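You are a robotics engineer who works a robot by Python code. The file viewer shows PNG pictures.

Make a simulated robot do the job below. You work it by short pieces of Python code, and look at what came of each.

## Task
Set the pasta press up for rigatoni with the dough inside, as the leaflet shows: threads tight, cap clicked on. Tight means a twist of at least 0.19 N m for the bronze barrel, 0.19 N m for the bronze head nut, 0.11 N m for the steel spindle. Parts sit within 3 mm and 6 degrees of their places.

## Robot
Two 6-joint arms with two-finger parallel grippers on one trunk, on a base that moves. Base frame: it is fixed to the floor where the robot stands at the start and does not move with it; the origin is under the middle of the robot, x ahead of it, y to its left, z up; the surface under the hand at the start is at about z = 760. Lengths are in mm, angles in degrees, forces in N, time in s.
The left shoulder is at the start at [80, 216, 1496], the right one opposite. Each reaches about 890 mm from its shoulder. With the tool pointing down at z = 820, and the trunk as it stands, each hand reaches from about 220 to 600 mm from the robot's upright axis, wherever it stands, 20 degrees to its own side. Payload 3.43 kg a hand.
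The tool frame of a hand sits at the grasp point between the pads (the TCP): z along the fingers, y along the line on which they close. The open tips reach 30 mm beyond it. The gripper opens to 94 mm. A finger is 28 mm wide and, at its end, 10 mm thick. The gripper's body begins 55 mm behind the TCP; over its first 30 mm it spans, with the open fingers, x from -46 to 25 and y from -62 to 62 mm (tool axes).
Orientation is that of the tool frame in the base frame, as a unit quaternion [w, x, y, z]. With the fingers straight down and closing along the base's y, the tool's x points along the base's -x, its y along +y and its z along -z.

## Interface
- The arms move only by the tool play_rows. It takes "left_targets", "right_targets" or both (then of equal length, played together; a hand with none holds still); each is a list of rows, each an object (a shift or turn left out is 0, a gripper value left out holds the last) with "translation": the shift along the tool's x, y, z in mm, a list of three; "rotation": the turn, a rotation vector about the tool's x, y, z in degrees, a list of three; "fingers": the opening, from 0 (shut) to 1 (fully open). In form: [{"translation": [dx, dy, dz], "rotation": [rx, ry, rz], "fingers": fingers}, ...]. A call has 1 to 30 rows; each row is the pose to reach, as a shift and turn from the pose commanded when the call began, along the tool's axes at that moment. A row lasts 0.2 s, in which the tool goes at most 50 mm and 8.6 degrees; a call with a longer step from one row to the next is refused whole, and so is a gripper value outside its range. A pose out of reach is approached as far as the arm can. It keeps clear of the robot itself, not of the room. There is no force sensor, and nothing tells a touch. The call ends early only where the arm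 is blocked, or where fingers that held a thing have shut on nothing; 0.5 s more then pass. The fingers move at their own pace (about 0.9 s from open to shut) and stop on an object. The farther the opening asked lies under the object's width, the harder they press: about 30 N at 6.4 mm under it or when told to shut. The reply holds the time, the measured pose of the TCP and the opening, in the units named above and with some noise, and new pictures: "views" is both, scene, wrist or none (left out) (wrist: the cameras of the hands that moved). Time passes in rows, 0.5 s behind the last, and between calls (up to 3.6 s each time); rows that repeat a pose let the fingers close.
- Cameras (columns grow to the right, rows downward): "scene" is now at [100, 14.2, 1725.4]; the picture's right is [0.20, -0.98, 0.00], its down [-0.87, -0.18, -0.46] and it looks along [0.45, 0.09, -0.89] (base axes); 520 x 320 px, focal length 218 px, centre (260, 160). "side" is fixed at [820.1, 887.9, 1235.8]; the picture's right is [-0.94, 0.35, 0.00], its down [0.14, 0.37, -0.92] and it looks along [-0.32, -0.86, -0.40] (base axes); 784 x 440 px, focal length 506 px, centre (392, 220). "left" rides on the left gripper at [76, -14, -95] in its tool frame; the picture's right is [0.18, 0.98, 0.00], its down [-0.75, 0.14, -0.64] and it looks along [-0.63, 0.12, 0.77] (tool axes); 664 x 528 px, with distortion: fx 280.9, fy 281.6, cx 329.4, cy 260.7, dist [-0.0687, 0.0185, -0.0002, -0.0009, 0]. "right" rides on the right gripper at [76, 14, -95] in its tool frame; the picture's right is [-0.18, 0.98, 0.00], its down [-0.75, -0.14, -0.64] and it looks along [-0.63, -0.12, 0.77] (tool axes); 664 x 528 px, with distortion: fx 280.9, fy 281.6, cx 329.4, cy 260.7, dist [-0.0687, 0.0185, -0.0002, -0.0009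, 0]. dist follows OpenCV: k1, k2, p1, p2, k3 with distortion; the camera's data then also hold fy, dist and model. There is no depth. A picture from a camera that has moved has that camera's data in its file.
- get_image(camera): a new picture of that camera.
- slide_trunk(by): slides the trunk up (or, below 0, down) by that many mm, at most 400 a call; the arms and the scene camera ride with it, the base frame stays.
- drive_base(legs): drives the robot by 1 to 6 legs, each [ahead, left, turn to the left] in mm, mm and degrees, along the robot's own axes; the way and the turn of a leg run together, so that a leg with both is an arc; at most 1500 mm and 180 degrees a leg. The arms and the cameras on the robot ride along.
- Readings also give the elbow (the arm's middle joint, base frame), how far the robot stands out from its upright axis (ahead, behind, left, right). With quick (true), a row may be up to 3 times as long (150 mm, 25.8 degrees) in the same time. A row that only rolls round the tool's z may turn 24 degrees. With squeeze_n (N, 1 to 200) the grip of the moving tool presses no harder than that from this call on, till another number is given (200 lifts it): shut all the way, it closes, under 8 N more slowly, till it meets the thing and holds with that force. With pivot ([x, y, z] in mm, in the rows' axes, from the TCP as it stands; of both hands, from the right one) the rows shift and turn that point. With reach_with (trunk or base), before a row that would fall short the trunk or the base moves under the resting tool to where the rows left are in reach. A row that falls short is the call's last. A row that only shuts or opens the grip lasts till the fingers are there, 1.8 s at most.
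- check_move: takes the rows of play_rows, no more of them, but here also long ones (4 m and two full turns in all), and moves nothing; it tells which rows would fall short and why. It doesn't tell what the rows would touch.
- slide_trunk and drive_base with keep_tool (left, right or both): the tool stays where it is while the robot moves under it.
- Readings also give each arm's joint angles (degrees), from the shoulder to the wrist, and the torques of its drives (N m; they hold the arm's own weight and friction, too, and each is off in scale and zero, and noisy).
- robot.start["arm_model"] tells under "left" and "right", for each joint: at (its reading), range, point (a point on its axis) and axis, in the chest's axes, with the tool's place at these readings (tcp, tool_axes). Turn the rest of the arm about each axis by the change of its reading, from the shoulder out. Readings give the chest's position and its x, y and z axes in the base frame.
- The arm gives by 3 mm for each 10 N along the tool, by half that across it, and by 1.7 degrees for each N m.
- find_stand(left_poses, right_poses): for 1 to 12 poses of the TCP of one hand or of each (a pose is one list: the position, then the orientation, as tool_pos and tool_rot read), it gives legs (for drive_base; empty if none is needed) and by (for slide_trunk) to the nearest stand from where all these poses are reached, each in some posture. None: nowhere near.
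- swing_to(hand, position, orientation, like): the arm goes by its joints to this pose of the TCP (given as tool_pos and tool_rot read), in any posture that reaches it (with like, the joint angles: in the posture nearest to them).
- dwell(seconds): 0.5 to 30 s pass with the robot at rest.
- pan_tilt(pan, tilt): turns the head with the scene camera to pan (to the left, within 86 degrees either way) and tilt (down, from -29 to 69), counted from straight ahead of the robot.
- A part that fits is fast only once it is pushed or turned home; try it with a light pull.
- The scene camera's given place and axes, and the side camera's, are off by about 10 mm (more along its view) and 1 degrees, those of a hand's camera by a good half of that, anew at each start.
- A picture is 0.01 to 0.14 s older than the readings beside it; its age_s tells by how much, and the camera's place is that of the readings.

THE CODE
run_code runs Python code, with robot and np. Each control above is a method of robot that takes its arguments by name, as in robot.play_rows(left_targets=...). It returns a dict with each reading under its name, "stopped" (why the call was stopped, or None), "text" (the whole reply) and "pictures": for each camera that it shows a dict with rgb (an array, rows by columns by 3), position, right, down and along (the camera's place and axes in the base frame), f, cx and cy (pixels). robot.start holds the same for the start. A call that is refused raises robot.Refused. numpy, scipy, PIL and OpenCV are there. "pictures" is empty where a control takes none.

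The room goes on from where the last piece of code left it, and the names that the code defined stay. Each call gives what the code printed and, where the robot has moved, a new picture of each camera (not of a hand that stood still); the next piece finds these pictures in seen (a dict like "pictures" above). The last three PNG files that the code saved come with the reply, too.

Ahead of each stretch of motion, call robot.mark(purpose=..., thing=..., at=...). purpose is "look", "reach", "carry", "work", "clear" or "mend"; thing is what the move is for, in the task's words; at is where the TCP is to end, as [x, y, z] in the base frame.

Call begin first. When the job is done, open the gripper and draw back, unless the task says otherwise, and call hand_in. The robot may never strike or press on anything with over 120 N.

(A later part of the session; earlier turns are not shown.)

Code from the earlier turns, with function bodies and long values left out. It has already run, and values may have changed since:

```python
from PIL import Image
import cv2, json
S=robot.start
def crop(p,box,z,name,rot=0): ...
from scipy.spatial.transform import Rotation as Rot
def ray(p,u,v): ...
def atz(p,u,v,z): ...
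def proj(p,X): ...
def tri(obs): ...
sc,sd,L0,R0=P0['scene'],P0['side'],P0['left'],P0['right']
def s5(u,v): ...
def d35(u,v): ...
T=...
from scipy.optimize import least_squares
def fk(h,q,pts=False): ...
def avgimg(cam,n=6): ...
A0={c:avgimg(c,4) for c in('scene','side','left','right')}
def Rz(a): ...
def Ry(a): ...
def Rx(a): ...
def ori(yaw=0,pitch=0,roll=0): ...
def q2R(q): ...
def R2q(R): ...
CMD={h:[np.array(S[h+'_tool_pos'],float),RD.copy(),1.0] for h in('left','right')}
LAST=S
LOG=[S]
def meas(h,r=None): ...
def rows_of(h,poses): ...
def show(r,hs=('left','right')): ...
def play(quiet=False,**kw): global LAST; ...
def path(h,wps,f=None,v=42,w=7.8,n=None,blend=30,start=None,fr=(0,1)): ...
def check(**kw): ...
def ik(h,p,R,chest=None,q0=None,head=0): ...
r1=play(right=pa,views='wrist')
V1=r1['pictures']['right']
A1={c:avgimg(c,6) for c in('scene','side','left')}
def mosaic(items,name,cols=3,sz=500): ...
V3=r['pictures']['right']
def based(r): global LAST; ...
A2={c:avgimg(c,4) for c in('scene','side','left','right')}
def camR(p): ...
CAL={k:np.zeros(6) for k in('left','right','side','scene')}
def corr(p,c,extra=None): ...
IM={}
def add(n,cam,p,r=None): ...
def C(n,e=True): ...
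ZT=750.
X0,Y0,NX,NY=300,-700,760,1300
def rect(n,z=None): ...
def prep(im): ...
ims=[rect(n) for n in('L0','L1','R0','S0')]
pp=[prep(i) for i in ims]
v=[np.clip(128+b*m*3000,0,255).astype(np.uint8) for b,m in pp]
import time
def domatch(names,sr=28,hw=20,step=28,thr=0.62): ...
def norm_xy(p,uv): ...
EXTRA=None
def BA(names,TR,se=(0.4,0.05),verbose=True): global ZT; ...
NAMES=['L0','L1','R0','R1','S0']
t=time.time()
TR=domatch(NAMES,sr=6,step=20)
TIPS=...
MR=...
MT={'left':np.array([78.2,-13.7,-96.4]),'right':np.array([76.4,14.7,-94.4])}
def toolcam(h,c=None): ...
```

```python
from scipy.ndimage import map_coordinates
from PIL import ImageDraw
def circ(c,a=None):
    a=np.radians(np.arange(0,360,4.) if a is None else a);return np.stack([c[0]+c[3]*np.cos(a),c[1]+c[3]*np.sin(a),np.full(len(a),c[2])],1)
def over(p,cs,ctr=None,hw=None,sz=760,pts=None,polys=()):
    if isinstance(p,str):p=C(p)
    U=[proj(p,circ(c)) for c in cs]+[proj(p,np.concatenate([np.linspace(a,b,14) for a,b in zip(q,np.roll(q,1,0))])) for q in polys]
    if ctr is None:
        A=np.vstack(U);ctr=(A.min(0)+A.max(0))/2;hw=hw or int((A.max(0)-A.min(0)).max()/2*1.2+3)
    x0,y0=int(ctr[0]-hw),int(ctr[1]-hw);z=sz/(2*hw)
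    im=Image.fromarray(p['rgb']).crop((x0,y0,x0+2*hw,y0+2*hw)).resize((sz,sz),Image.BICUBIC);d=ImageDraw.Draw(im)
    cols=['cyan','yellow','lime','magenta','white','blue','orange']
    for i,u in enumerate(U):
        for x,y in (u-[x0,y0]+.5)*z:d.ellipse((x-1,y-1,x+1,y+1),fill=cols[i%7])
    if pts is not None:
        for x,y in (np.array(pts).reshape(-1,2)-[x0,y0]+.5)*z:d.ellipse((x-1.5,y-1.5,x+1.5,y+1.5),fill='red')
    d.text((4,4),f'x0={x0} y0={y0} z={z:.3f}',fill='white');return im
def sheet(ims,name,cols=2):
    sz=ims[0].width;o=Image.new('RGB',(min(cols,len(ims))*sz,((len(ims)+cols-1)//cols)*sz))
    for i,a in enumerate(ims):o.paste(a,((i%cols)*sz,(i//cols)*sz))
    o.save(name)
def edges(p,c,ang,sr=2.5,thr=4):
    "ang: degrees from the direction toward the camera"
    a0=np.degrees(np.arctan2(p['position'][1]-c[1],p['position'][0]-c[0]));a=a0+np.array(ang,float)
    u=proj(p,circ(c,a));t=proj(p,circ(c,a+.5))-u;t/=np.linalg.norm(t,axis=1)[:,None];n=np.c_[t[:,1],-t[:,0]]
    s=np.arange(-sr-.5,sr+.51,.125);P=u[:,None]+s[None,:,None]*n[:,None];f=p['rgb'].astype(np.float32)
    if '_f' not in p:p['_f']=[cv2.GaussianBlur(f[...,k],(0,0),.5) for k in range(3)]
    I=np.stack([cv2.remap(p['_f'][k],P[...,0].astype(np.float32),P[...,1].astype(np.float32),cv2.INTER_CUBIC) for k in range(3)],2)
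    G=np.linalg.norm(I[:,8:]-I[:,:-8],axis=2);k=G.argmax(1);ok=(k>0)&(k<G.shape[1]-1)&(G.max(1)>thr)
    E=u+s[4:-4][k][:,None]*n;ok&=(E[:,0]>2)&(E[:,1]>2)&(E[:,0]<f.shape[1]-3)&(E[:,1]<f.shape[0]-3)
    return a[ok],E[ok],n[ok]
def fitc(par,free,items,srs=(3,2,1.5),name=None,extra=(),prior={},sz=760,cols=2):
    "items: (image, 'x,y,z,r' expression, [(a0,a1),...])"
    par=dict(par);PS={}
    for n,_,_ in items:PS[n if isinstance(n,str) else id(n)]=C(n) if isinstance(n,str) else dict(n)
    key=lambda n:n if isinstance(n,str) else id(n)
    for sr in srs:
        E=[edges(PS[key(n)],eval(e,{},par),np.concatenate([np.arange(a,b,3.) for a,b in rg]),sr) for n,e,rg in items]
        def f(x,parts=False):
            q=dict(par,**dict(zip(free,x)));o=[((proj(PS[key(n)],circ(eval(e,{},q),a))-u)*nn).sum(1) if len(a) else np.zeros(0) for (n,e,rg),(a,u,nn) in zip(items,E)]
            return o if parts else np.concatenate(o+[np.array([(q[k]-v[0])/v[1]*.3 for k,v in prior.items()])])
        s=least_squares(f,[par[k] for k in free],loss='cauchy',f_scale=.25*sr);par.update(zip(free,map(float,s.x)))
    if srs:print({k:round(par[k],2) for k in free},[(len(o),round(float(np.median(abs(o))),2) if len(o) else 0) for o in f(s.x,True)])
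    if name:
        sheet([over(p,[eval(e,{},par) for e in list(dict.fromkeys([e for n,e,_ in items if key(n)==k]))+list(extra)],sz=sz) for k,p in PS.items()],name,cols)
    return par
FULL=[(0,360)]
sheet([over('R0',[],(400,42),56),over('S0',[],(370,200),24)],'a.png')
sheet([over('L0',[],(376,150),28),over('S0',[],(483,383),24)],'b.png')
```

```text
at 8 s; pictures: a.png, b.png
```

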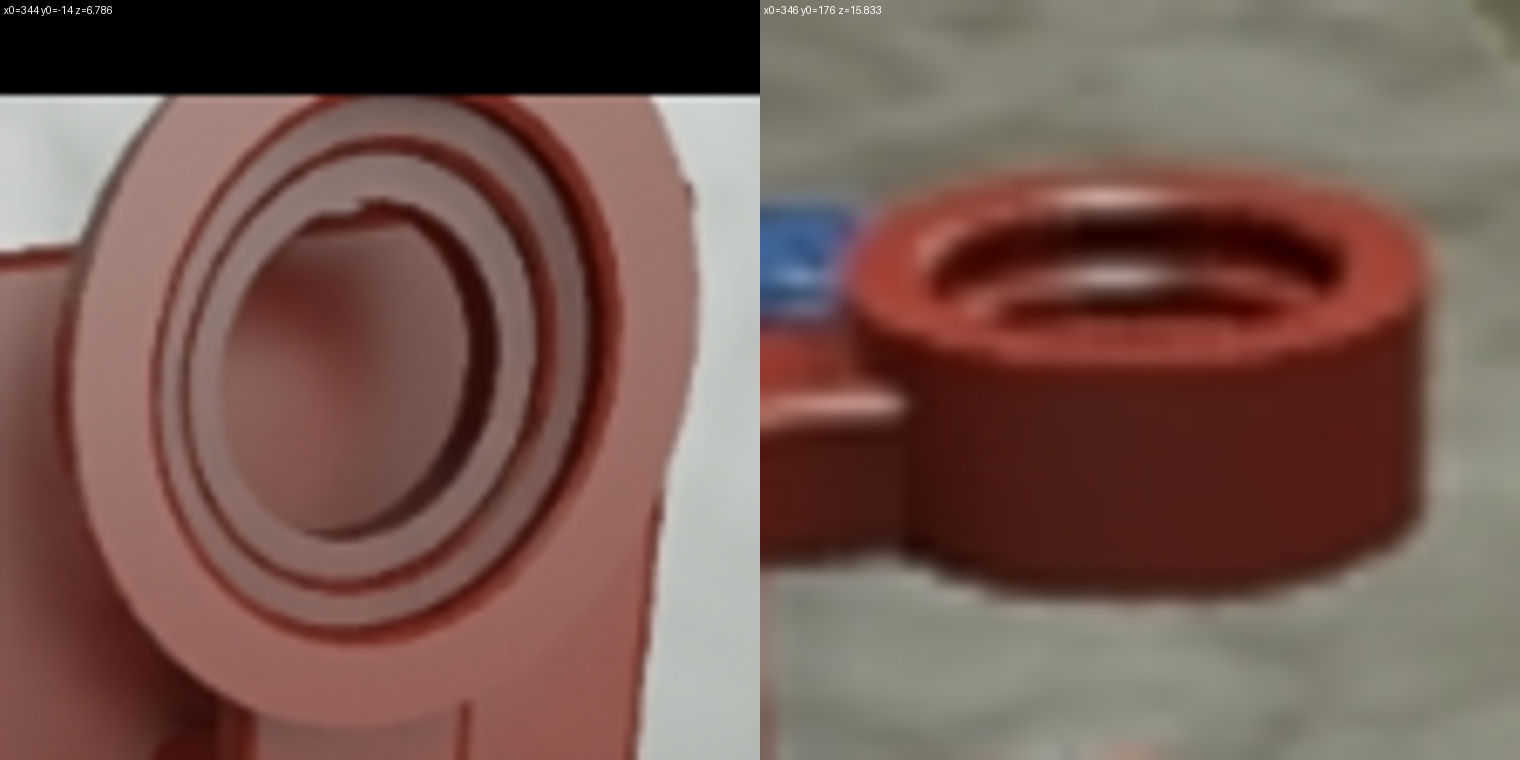

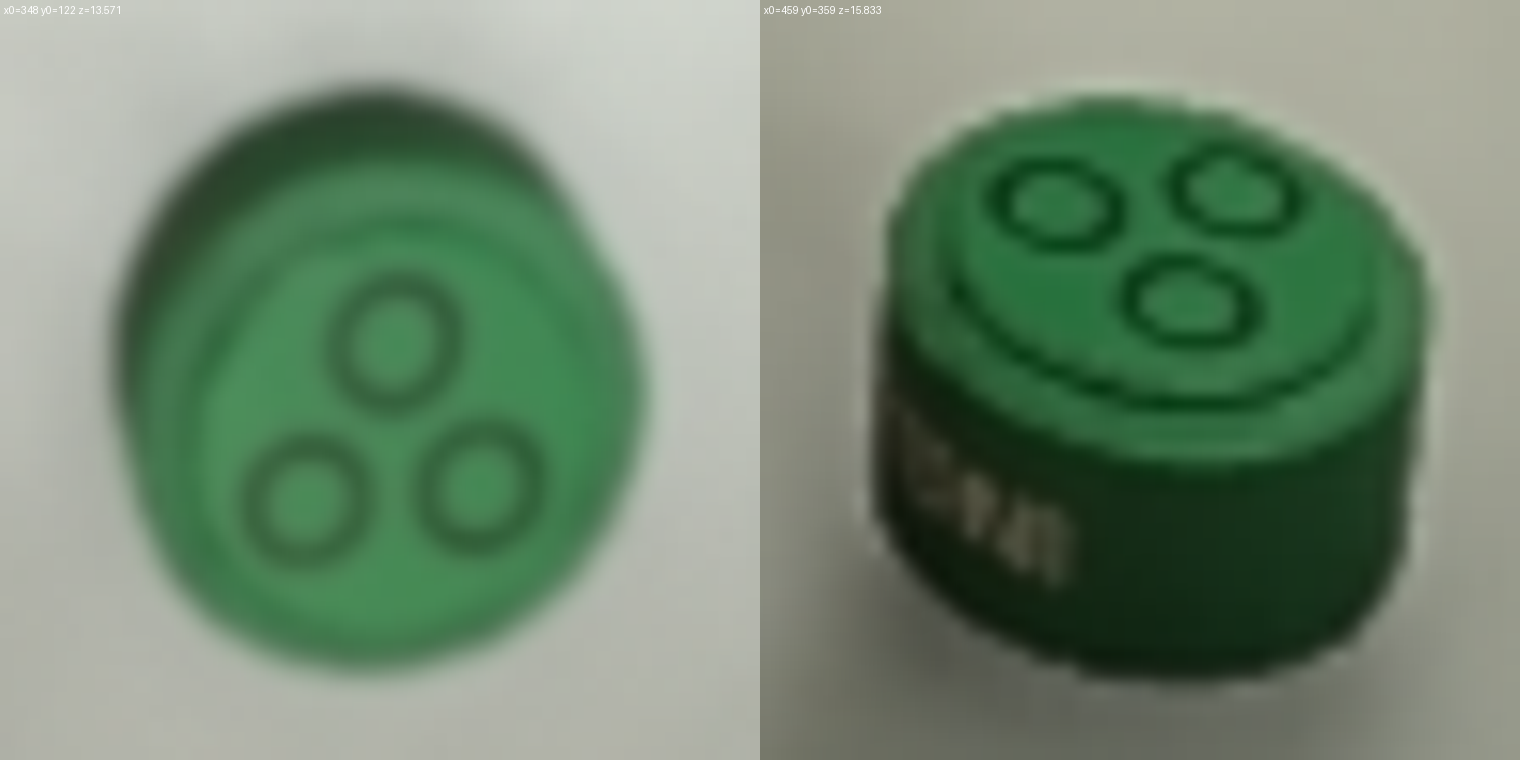

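```python
ST=fitc(dict(x=507.5,y=-77.5,z=876,R=38,r1=28,z0=846),['x','y','z','R','r1','z0'],
 [('R0','x,y,z,R',FULL),('R0','x,y,z,r1',FULL),('S0','x,y,z,R',FULL),('S0','x,y,z0,R',[(-70,30)])],name='a.png',extra=['x,y,z-10,22','x,y,z-10,26','x,y,z-18,21','x,y,z-18,17'])
DIE=fitc(dict(x=512,y=425,z=788,R=21,zb=ZT),['x','y','z','R','zb'],
 [('L0','x,y,z,R',FULL),('L0','x,y,zb,R',[(-80,80)]),('S0','x,y,z,R',[(-110,110)]),('S0','x,y,zb,R',[(-80,80)])],name='b.png',extra=['x,y,z+3,17'])
robot.mark(purpose='reach',thing='rigatoni die',at=[512,425,808])
pa=path('left',[((512,425,880),ori(35))],f=0.72,v=38);print(len(pa),ik('left',*pa[-1][:2]),ik('left',(512,425,805),ori(35)));check(left=pa)
r=play(left=pa,views='wrist');add('L2','left',avgimg('left',3));print(r['pictures']['left']['position'],IM['L2']['p']['position'])
def camtool(h,p):
    R=camR(p)@MR[h].T;return p['position']-R@np.array([76,-14 if h=='left' else 14,-95.]),R
def cmp(h,p,r=None):
    t,R=camtool(h,p);m,Rm=meas(h,r)
    print('camTCP-cmd',t-CMD[h][0],Rot.from_matrix(R@CMD[h][1].T).as_rotvec(degrees=True),'camTCP-reading',t-m)
cmp('left',IM['L2']['p'])
```

```text
{'x': 509.23, 'y': -79.41, 'z': 877.55, 'R': 39.44, 'r1': 27.96, 'z0': 844.39} [(41, 0.66), (102, 0.16), (102, 0.14), (32, 0.12)]
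{'x': 512.23, 'y': 425.57, 'z': 787.65, 'R': 22.61, 'zb': 764.83} [(111, 0.14), (54, 0.13), (68, 0.1), (54, 0.12)]
9 (array([ 43.91,  -8.02,   0.  ,  96.11,  -0.  , -88.11,  -8.92]), 0.0) (array([ 43.91,  -4.76,   0.  ,  78.9 ,  -0.  , -74.16,  -8.92]), 0.0)
every row is in reach
t 10.8 stopped: None chest [210.6, -0.1, 1496.2]
left [508.4 425.3 880.8] err [-3.6  0.3  0.8] rot err [ 0.14 -0.07 -0.09] w 68.0 
  q [43.6, -8.2, 0.0, 96.5, -0.1, -88.1, -8.7] tq [0.38, 6.89, 0.07, 4.87, 0.01, 0.04, 0.01]
[452.7 369.6 977.3] [452.7 369.6 977.3]
camTCP-cmd [-4.7  -0.13  2.64] [ 0.23 -0.13 -0.17] camTCP-reading [-1.1  -0.43  1.84]
at 11 s; pictures: scene, left, side, a.png, b.png
```

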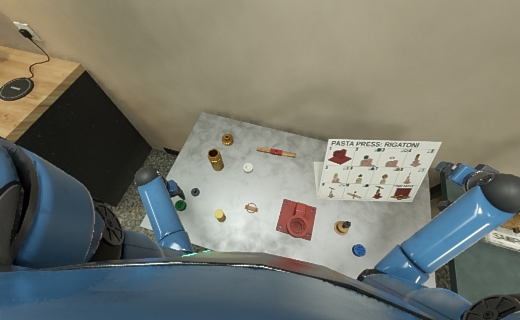

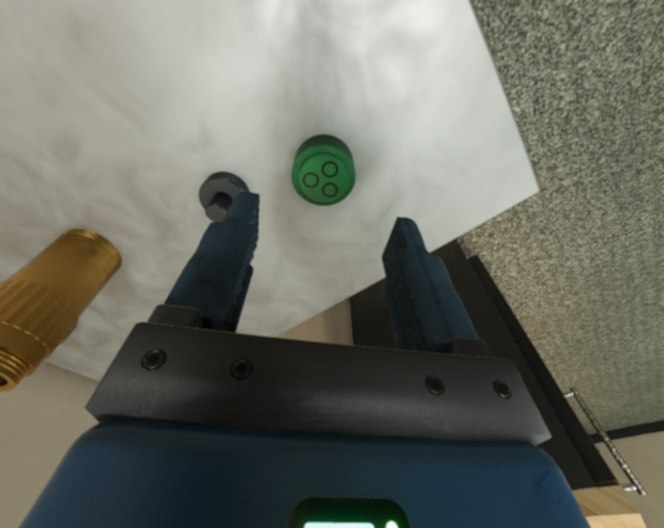

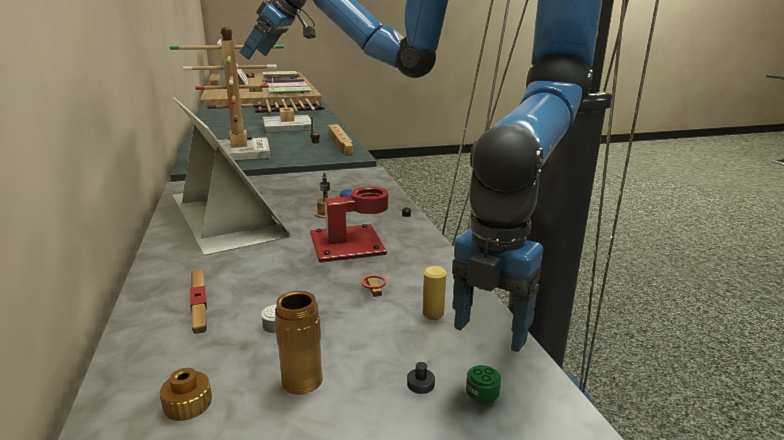

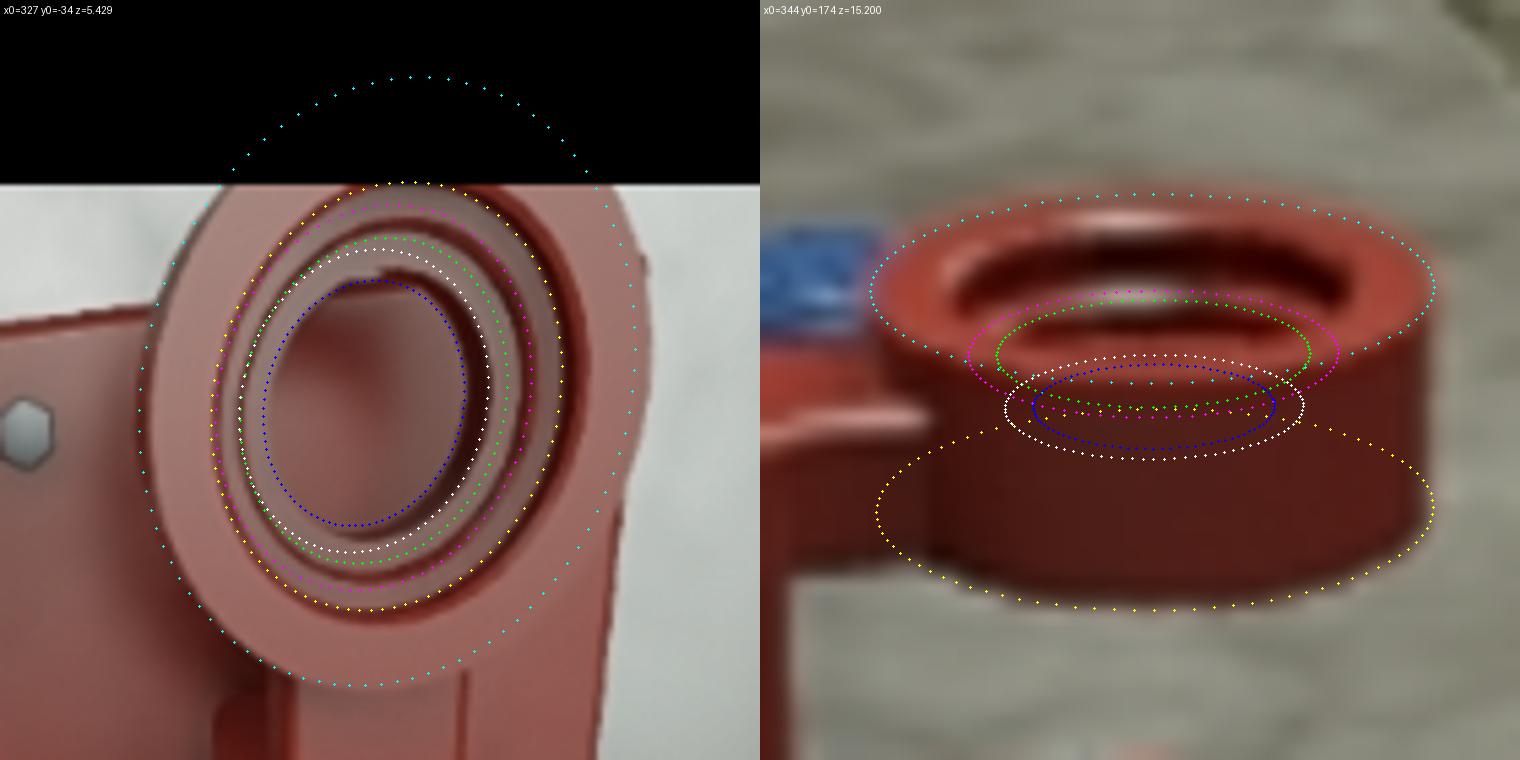

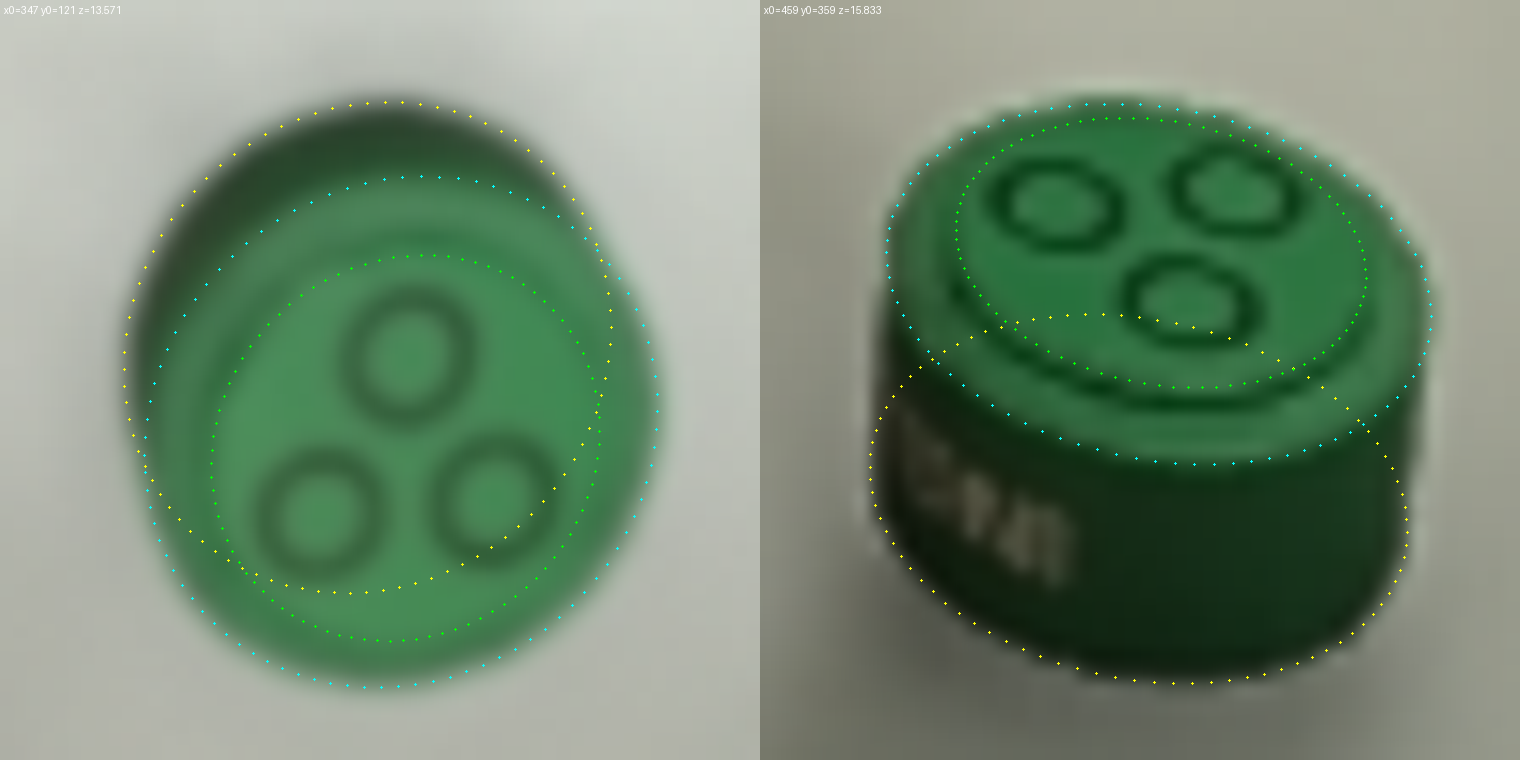

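```python
import inspect
SG=0.3
def BA(names,TR,se=(0.3,0.04),verbose=True):
    global ZT
    cams=sorted({IM[n]['cam'] for n in names});D={}
    for n in names:
        ids=[k for k,t in enumerate(TR) if n in t]
        if ids:
            d=norm_xy(IM[n]['p'],[TR[k][n] for k in ids]);p=C(n);w=d@camR(p).T;dist=abs((ZT-p['position'][2])/w[:,2])*np.linalg.norm(w,axis=1)
            sg=SG*(0.15+0.2*dist/p['f']*dist/abs(ZT-p['position'][2]));D[n]=(np.array(ids),d,1/sg)
    def res(x,parts=False):
        z=x[0];cal={c:x[1+6*i:7+6*i] for i,c in enumerate(cams)};o=1+6*len(cams);Sx=np.zeros((len(TR),2));W=np.zeros(len(TR));Q={};out=[]
        for i,n in enumerate(names):
            e=x[o+6*i:o+6*i+6];k=IM[n].get('loose',1);out+=[e[:3]/se[0]/k,e[3:]/se[1]/k]
            if n not in D:continue
            ids,d,w=D[n];p=corr(IM[n]['p'],cal[IM[n]['cam']],e);v=d@np.array([p['right'],p['down'],p['along']])
            X=(p['position']+v*((z-p['position'][2])/v[:,2])[:,None])[:,:2];Q[n]=X;Sx[ids]+=X*(w*w)[:,None];W[ids]+=w*w
        M=Sx/np.maximum(W,1e-9)[:,None];rr={n:(Q[n]-M[D[n][0]])*D[n][2][:,None] for n in D}
        if parts:return rr
        for c in cams:k=2 if c in('side','scene') else 1;out+=[cal[c][:3]/(5*k),cal[c][3:]/(0.5*k)]
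        if EXTRA:out.append(EXTRA(cal))
        a=np.concatenate([v.ravel() for v in rr.values()]);a=np.sign(a)*np.sqrt(4*np.log1p(a*a/4))
        return np.concatenate(out+[a])
    x0=np.concatenate([[ZT]]+[CAL[c] for c in cams]+[IM[n]['e'] for n in names])
    s=least_squares(res,x0,x_scale='jac',max_nfev=25);x=s.x;sd_=np.sqrt(np.diag(np.linalg.inv(s.jac.T@s.jac)))
    ZT=x[0];print('ZT',round(ZT,2),'+-',round(sd_[0],2))
    for i,c in enumerate(cams):CAL[c]=x[1+6*i:7+6*i];print(c,CAL[c],'+-',sd_[1+6*i:7+6*i])
    o=1+6*len(cams);rr=res(x,True)
    for i,n in enumerate(names):
        IM[n]['e']=x[o+6*i:o+6*i+6]
        if verbose:print(n,IM[n]['e'],(len(rr[n]),round(float(np.median(np.linalg.norm(rr[n],axis=1))),2)) if n in rr else 0)
MT={'left':np.array([76,-14,-95.]),'right':np.array([76,14,-95.])}
def tipfit():
    for h in TIPS:
        def f(x):
            p=toolcam(h,np.r_[x[:3],CAL[h][3:]]);w=x[3];return (proj(p,[(w,-47.15,30),(-w,-47.15,30),(w,47.15,30),(-w,47.15,30)])-TIPS[h]).ravel()
        s=least_squares(f,[0,0,0,12]);print(h,s.x,'by tips',toolcam(h,np.r_[s.x[:3],CAL[h][3:]])['position'],'by BA',toolcam(h)['position'])
IM['L1']['loose']=4
NAMES+=['L2'];TR=domatch(NAMES,sr=8,step=20);BA(NAMES,TR);tipfit()
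DIE=fitc(DIE,['x','y','z','R','zb'],
 [('L0','x,y,z,R',FULL),('L0','x,y,zb,R',[(-80,80)]),('S0','x,y,z,R',[(-110,110)]),('S0','x,y,zb,R',[(-80,80)]),('L2','x,y,z,R',FULL),('L2','x,y,zb,R',[(-80,80)])],name='b.png',sz=520,cols=3)
```

```text
ZT 763.4 +- 1.43
left [ 1.12 -2.78 -3.24 -0.32  0.35  0.15] +- [0.72 1.06 1.22 0.04 0.08 0.09]
right [-2.37  1.9  -7.88 -0.03  0.65  0.66] +- [1.37 1.08 1.5  0.03 0.08 0.08]
side [ 6.99 -3.91 -4.24  0.62 -0.28 -0.5 ] +- [1.54 1.48 1.37 0.04 0.1  0.06]
L0 [-0.04  0.05 -0.24  0.01 -0.05 -0.03] (215, 0.63)
L1 [ 0.4   0.39  0.34 -0.12 -0.17 -0.03] (143, 0.35)
R0 [ 0.06 -0.18  0.06 -0.01  0.03 -0.04] (209, 0.38)
R1 [-0.08  0.16 -0.06  0.   -0.03  0.04] (130, 0.39)
S0 [-0.01  0.    0.   -0.    0.    0.  ] (276, 0.43)
L2 [ 0.04 -0.06  0.22 -0.04  0.05  0.04] (45, 0.93)
left [ 0.78 -4.9   0.79 13.17] by tips [ 79.35 -13.84 -91.25] by BA [ 80.35 -13.68 -95.7 ]
right [-3.26 -1.88 -3.13 13.71] by tips [ 79.99  11.42 -96.19] by BA [  79.98   12.34 -102.26]
{'x': 509.41, 'y': 425.08, 'z': 788.13, 'R': 22.78, 'zb': 765.28} [(111, 0.14), (54, 0.13), (68, 0.12), (54, 0.11), (112, 0.15), (54, 0.12)]
at 11 s; pictures: b.png
```

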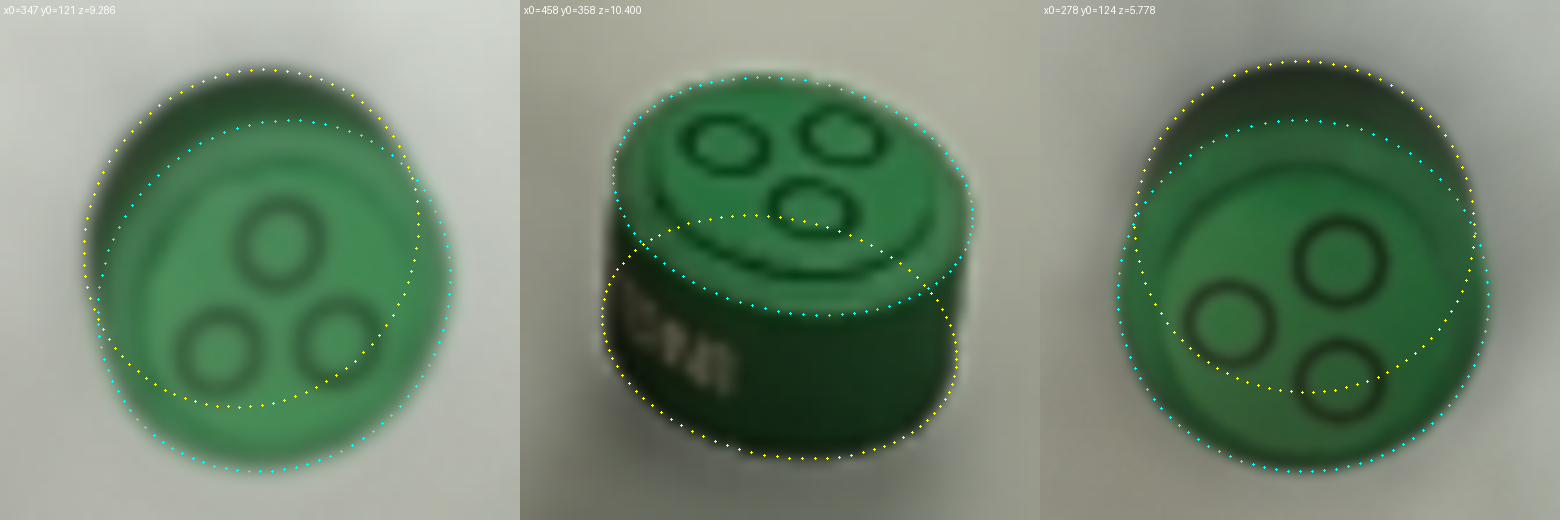

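```python
def mkMR(s):
    a=np.radians(10.63)*s;b=np.radians(39.97)
    right=np.array([np.sin(a),np.cos(a),0]);fw=np.array([-np.cos(a),np.sin(a),0]);al=fw*np.sin(b)+np.array([0,0,np.cos(b)]);return np.array([right,np.cross(al,right),al]).T
MR={'left':mkMR(1),'right':mkMR(-1)};print(MR['left'].T,MR['right'].T)
def EXTRA(cal):
    o=[]
    for h in TIPS:
        w=13.5;o.append((proj(toolcam(h,cal[h]),[(w,-47.15,29.7),(-w,-47.15,29.7),(w,47.15,29.7),(-w,47.15,29.7)])-TIPS[h]).ravel()/0.7)
    return np.concatenate(o)
BA(NAMES,TR);tipfit()
DIE['z']-=4;DIE['zb']-=4
DIE=fitc(DIE,['x','y','z','R','zb'],
 [('L0','x,y,z,R',FULL),('L0','x,y,zb,R',[(-80,80)]),('S0','x,y,z,R',[(-110,110)]),('S0','x,y,zb,R',[(-80,80)]),('L2','x,y,z,R',FULL),('L2','x,y,zb,R',[(-80,80)])])
def rebase(h,p):
    cmp(h,p);CMD[h][0],CMD[h][1]=camtool(h,p)
def snap(n,h,k=3,reb=True):
    add(n,h,avgimg(h,k))
    if h in CMD:(rebase if reb else cmp)(h,IM[n]['p'])
rebase('left',IM['L2']['p'])
g=np.array([DIE['x'],DIE['y'],ZT+45.3]);print(g)
r=play(left=path('left',[(g,ori(35))],v=30));snap('L3','left')
D3=fitc(DIE,['x','y'],[('L3','x,y,z,R',FULL),('L3','x,y,zb,R',[(-80,80)])],name='a.png')
print(CMD['left'][0])
s=avgimg('side',3);crop(s,(420,310,560,430),8,'b.png')
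```

```text
[[ 0.18  0.98  0.  ]
 [-0.75  0.14 -0.64]
 [-0.63  0.12  0.77]] [[-0.18  0.98  0.  ]
 [-0.75 -0.14 -0.64]
 [-0.63 -0.12  0.77]]
ZT 758.57 +- 0.44
left [ 0.98 -5.07  0.41 -0.32  0.36  0.15] +- [0.2  0.2  0.4  0.04 0.04 0.04]
right [-3.18 -1.33 -4.5  -0.03  0.64  0.67] +- [0.21 0.21 0.44 0.03 0.04 0.04]
side [ 6.21  0.32 -3.61  0.62 -0.27 -0.5 ] +- [0.69 0.52 0.76 0.04 0.05 0.04]
L0 [-0.21  0.11 -0.27  0.01 -0.04 -0.03] (215, 0.64)
L1 [ 0.53  0.43  0.31 -0.11 -0.17 -0.03] (143, 0.35)
R0 [ 0.9   0.05  0.33 -0.01  0.   -0.03] (209, 0.37)
R1 [-0.75  0.07 -0.08  0.01 -0.02  0.05] (130, 0.39)
S0 [-0.  0.  0. -0.  0.  0.] (276, 0.43)
L2 [ 0.03 -0.26  0.   -0.05  0.05  0.03] (45, 0.92)
left [ 0.98 -5.1   0.74 13.18] by tips [ 79.55 -13.67 -91.16] by BA [ 79.74 -13.71 -91.43]
right [-3.23 -1.9  -3.13 13.71] by tips [ 80.    11.46 -96.18] by BA [ 80.43  11.59 -97.59]
{'x': 509.99, 'y': 425.27, 'z': 783.36, 'R': 22.81, 'zb': 760.42} [(111, 0.14), (54, 0.14), (67, 0.07), (54, 0.1), (113, 0.15), (54, 0.13)]
camTCP-cmd [-4.92 -0.08  2.54] [ 0.19 -0.06 -0.06] camTCP-reading [-1.32 -0.38  1.74]
[509.99 425.27 803.87]
t 12.3 stopped: None chest [210.5, -0.1, 1496.2]
left [512.3 425.  802.1] err [ 2.31 -0.27 -1.77] rot err [-0.25  0.04  0.02] w 68.0 
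  q [43.3, -3.9, 0.0, 77.6, 0.1, -73.8, -8.5] tq [0.23, 6.99, -0.17, 4.91, 0.03, -0.07, -0.02]
camTCP-cmd [ 0.92 -1.28  0.3 ] [-0.18  0.06 -0.09] camTCP-reading [-1.39 -1.02  2.07]
{'x': 510.71, 'y': 427.26} [(2, 0.0), (0, 0)]
[510.91 423.98 804.17]
at 12 s; pictures: scene, left, side, a.png, b.png
```

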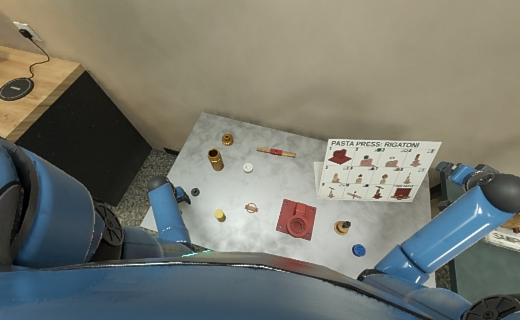

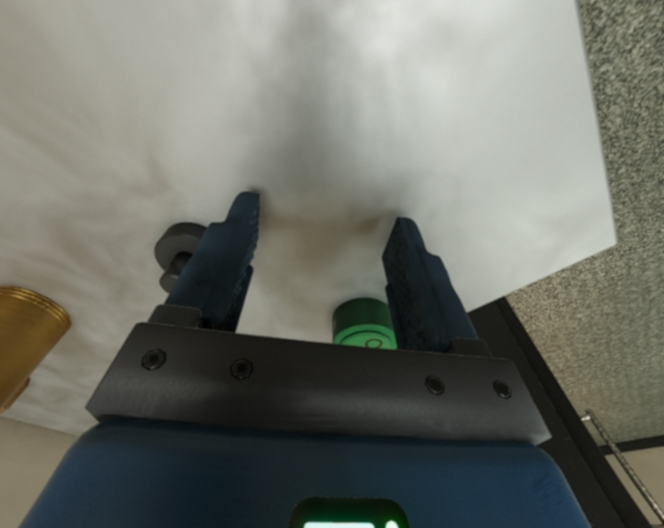

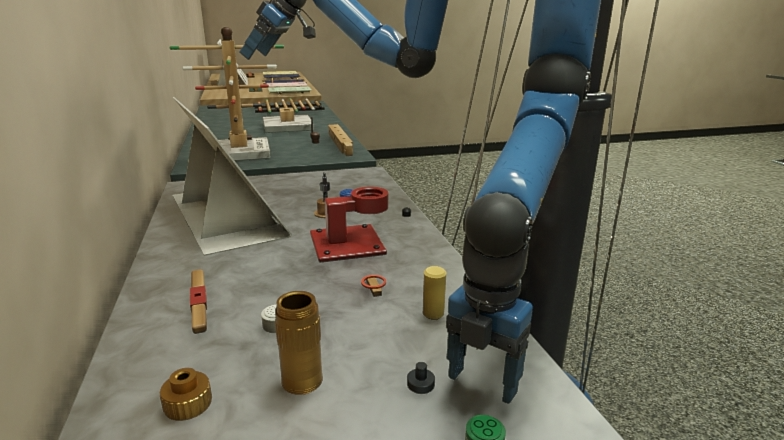

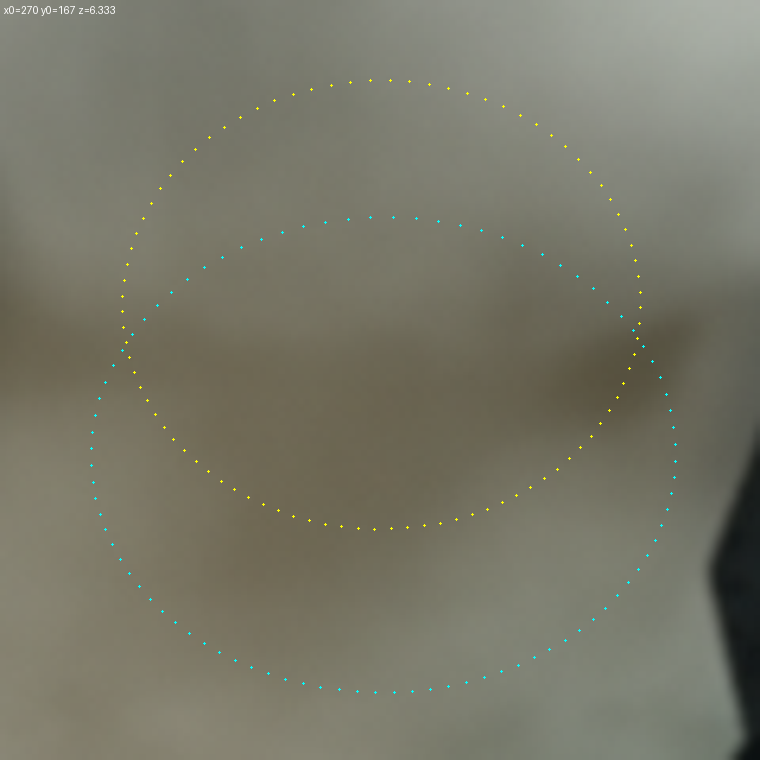

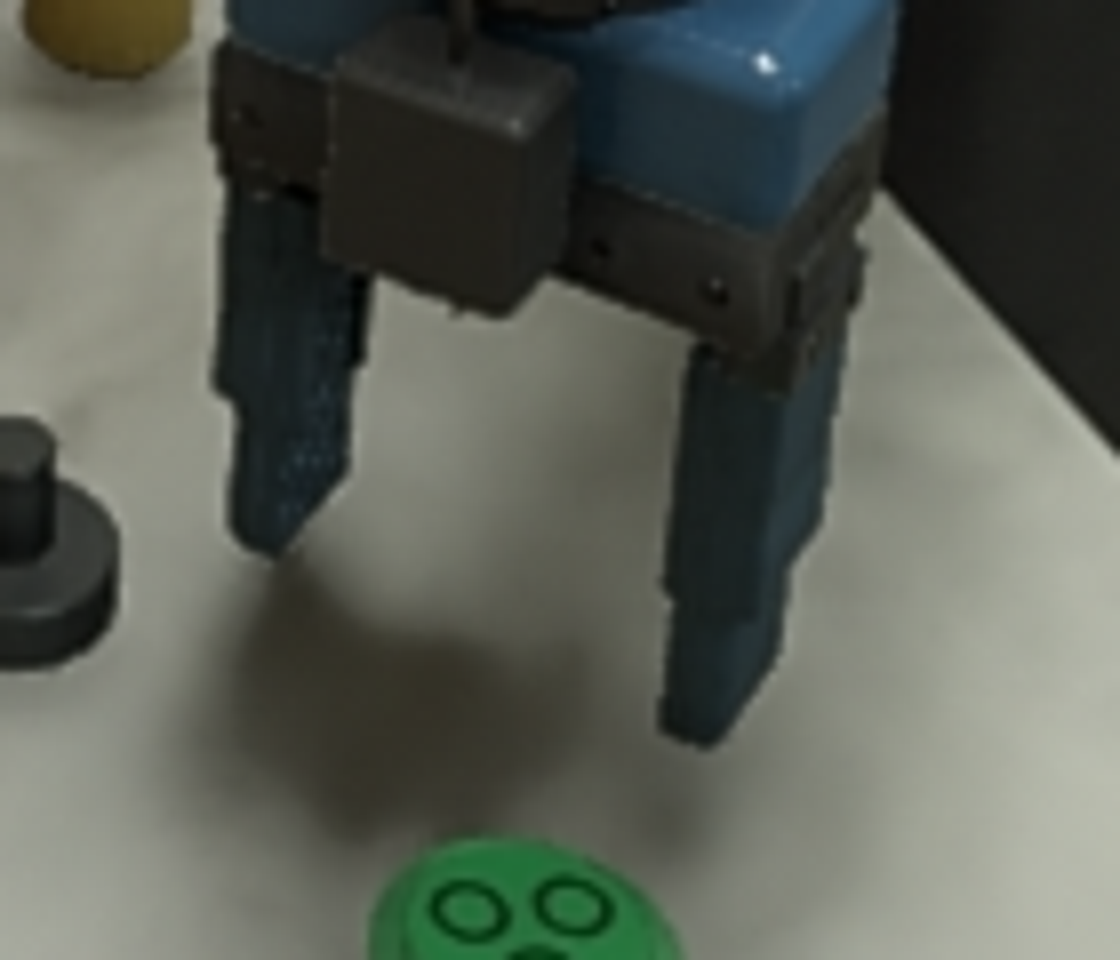

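```python
add('S1','side',avgimg('side',4));snap('L3','left',reb=False)
X=atz(C('S1'),485.5,427,785.5);print(X)
D3=fitc(dict(DIE,x=X[0],y=X[1]),['x','y'],[('L3','x,y,z,R',[(-60,40)]),('L3','x,y,zb,R',[(-50,60)]),('S1','x,y,z,R',[(60,130),(230,300)])],srs=(5,3,2,1.5),name='a.png')
d=np.abs(IM['S1']['p']['rgb'].astype(int)-IM['S0']['p']['rgb']).max(2);Image.fromarray(np.clip(d*4,0,255).astype(np.uint8)).resize((1568,880)).save('b.png')
```

```text
camTCP-cmd [0. 0. 0.] [0. 0. 0.] camTCP-reading [-1.39 -1.02  2.07]
[554.13 506.75 785.5 ]
{'x': 554.73, 'y': 507.47} [(34, 0.14), (37, 0.24), (41, 0.25)]
at 12 s; pictures: a.png, b.png
```

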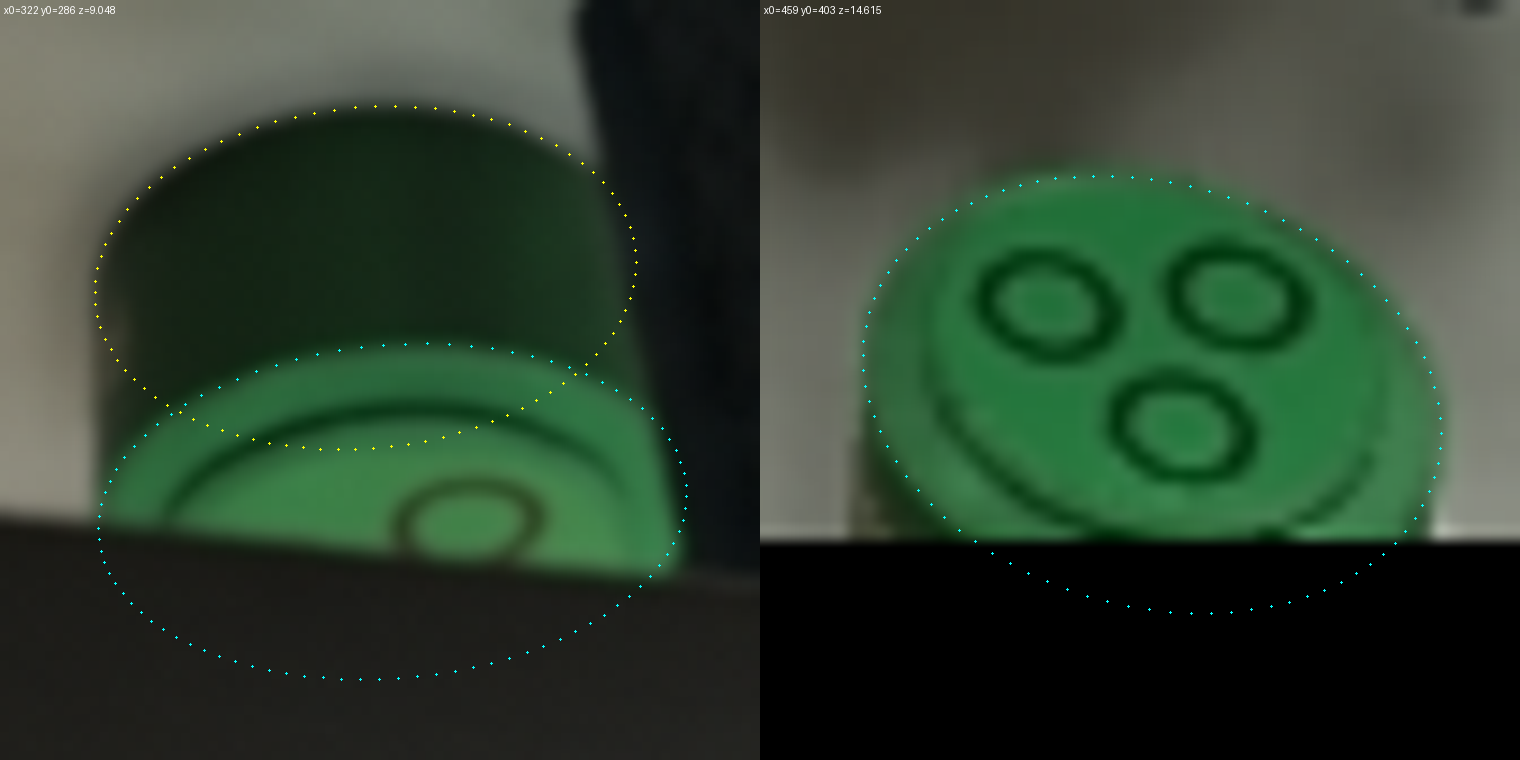

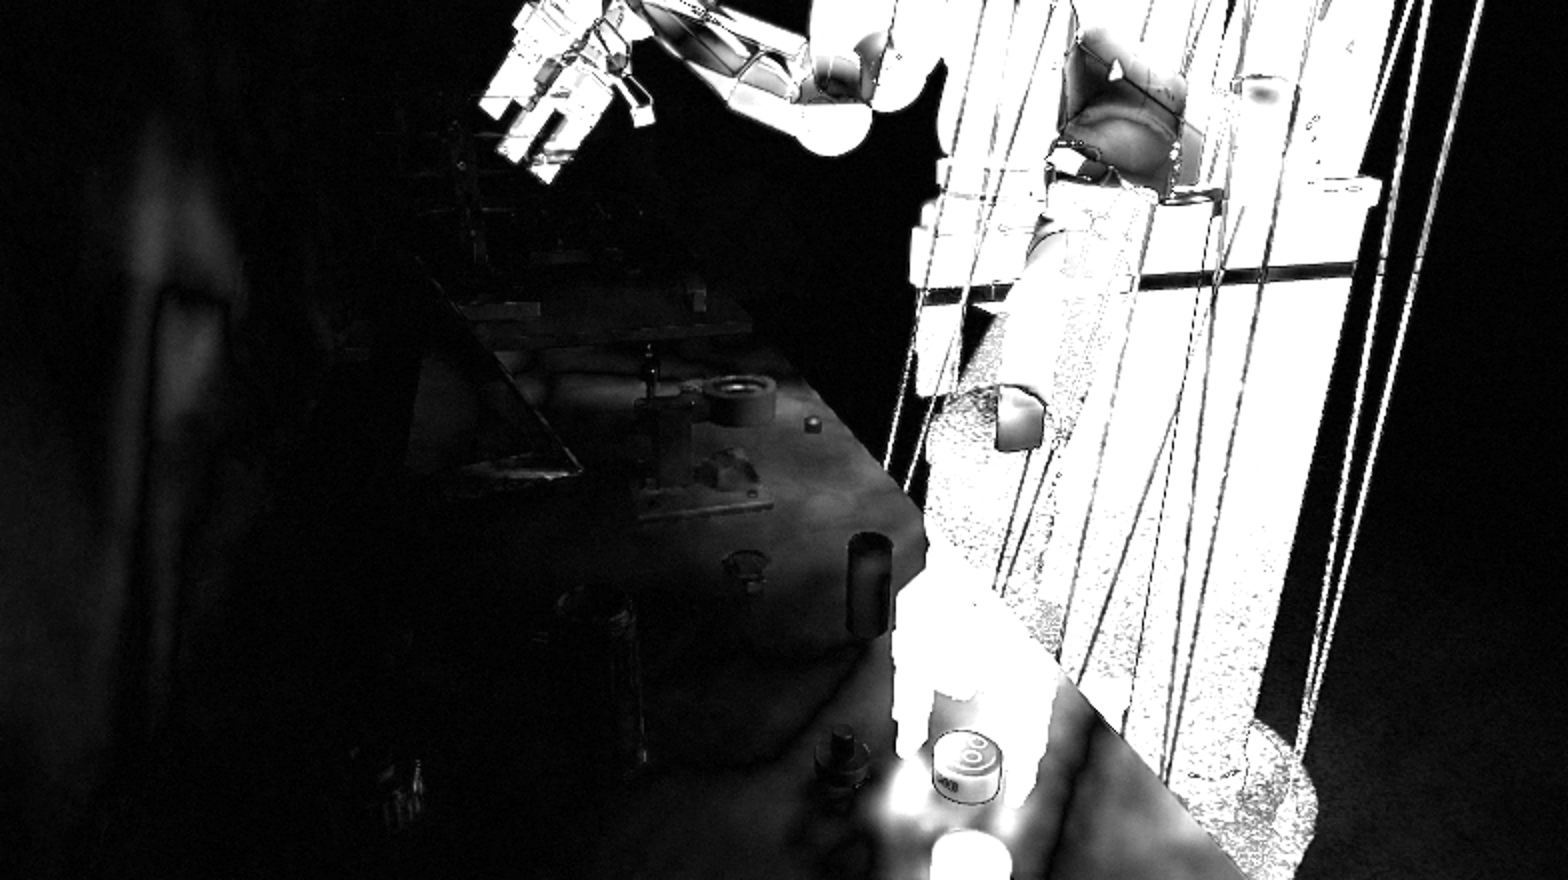

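```python
g=np.array([D3['x'],D3['y'],ZT+45.3]);p=CMD['left'][0]
robot.mark(purpose='mend',thing='rigatoni die',at=list(g))
r=play(left=path('left',[(p*.6+g*.4+[0,0,28],ori(38)),(g+[0,0,30],ori(42)),(g,None)],v=28,blend=14));snap('L4','left')
D4=fitc(D3,['x','y'],[('L4','x,y,z,R',FULL),('L4','x,y,zb,R',[(-80,80)])],name='a.png')
print(CMD['left'][0])
```

```text
t 14.0 stopped: None chest [210.6, -0.0, 1496.2]
left [553.5 510.9 800.5] err [-1.23  3.43 -3.37] rot err [-0.15  0.07  0.2 ] w 68.0 
  q [48.1, 11.7, 0.0, 58.5, 0.1, -70.2, -6.2] tq [0.8, 11.57, -0.29, 4.45, -0.03, 0.03, -0.11]
camTCP-cmd [-2.52  3.53 -2.79] [-0.2   0.    0.09] camTCP-reading [-1.29  0.1   0.59]
{'x': 553.95, 'y': 507.84} [(117, 0.24), (53, 0.23)]
[552.21 511.   801.09]
at 14 s; pictures: scene, left, side, a.png
```

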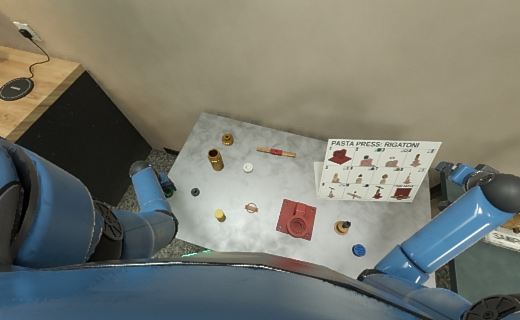

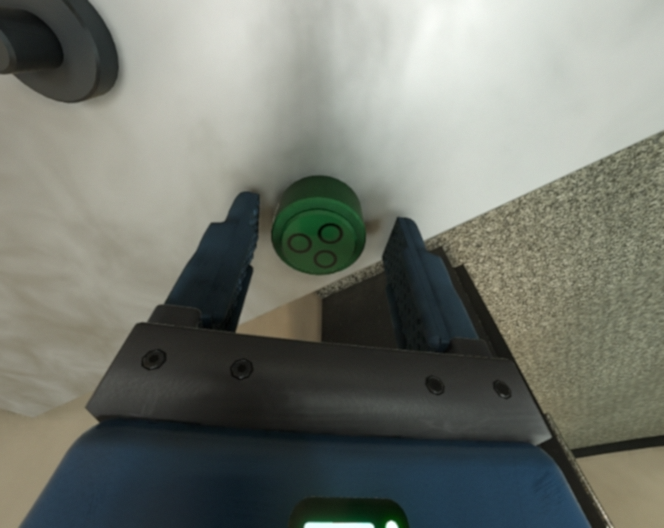

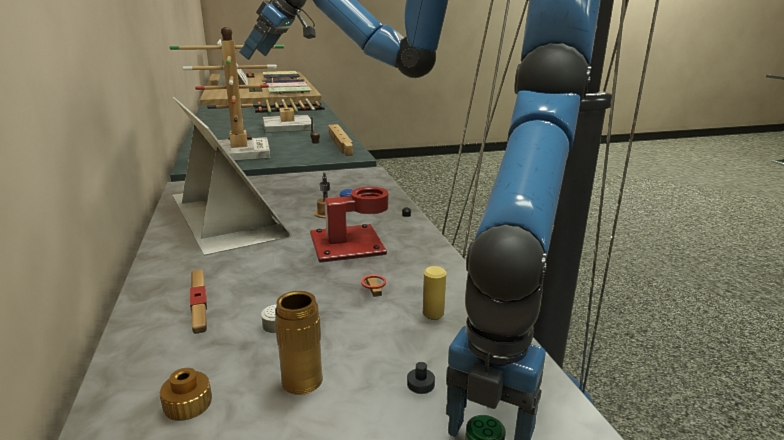

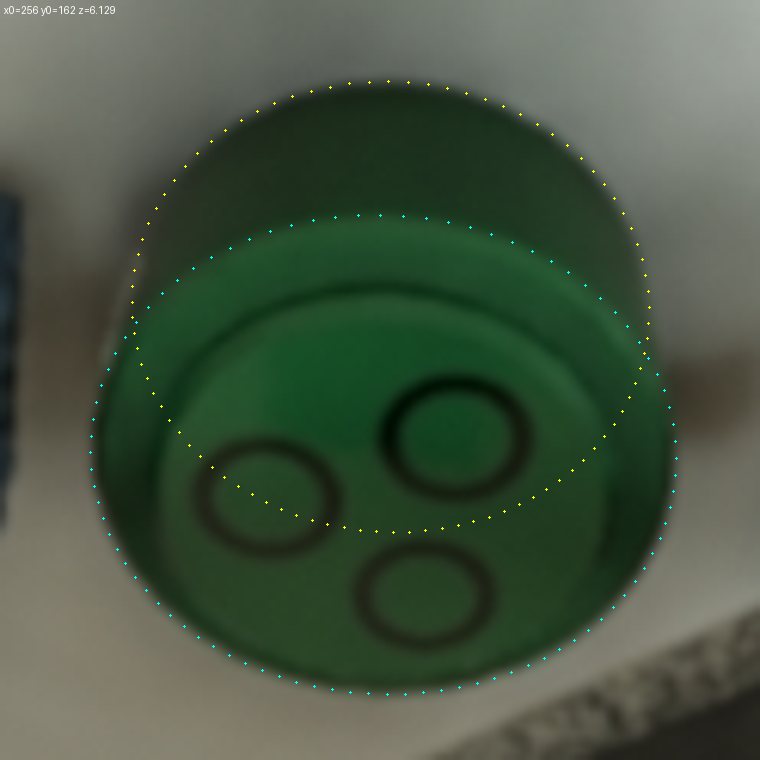

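```python
snap('tmp','left',1,reb=False)
g=np.array([D4['x'],D4['y'],ZT+45.0])
robot.mark(purpose='reach',thing='rigatoni die',at=list(g))
r=play(left=[(g,ori(42),0.6),(g,ori(42),0.0)],squeeze_n=20);snap('L5','left',reb=False)
D5=fitc(D4,['x','y'],[('L5','x,y,z,R',[(-60,60),(130,230)]),('L5','x,y,zb,R',[(-50,50)])],name='a.png')
print(camtool('left',IM['L5']['p'])[0])
```

```text
camTCP-cmd [0. 0. 0.] [ 0. -0. -0.] camTCP-reading [-1.29  0.1   0.59]
t 15.6 stopped: None chest [210.4, -0.1, 1496.2]
left [557.3 507.8 805.7] err [ 3.35 -0.04  2.13] rot err [0.  0.  0.2] w 44.1 
  q [47.4, 11.3, 0.0, 59.6, 0.0, -71.0, -5.4] tq [0.55, 11.49, -0.08, 4.53, 0.11, 0.01, -0.13]
camTCP-cmd [ 1.81 -0.3   1.41] [-0.08  0.05  0.26] camTCP-reading [-1.54 -0.26 -0.72]
{'x': 554.9, 'y': 506.94} [(73, 0.13), (34, 0.13)]
[555.76 507.54 804.98]
at 16 s; pictures: scene, left, side, a.png
```

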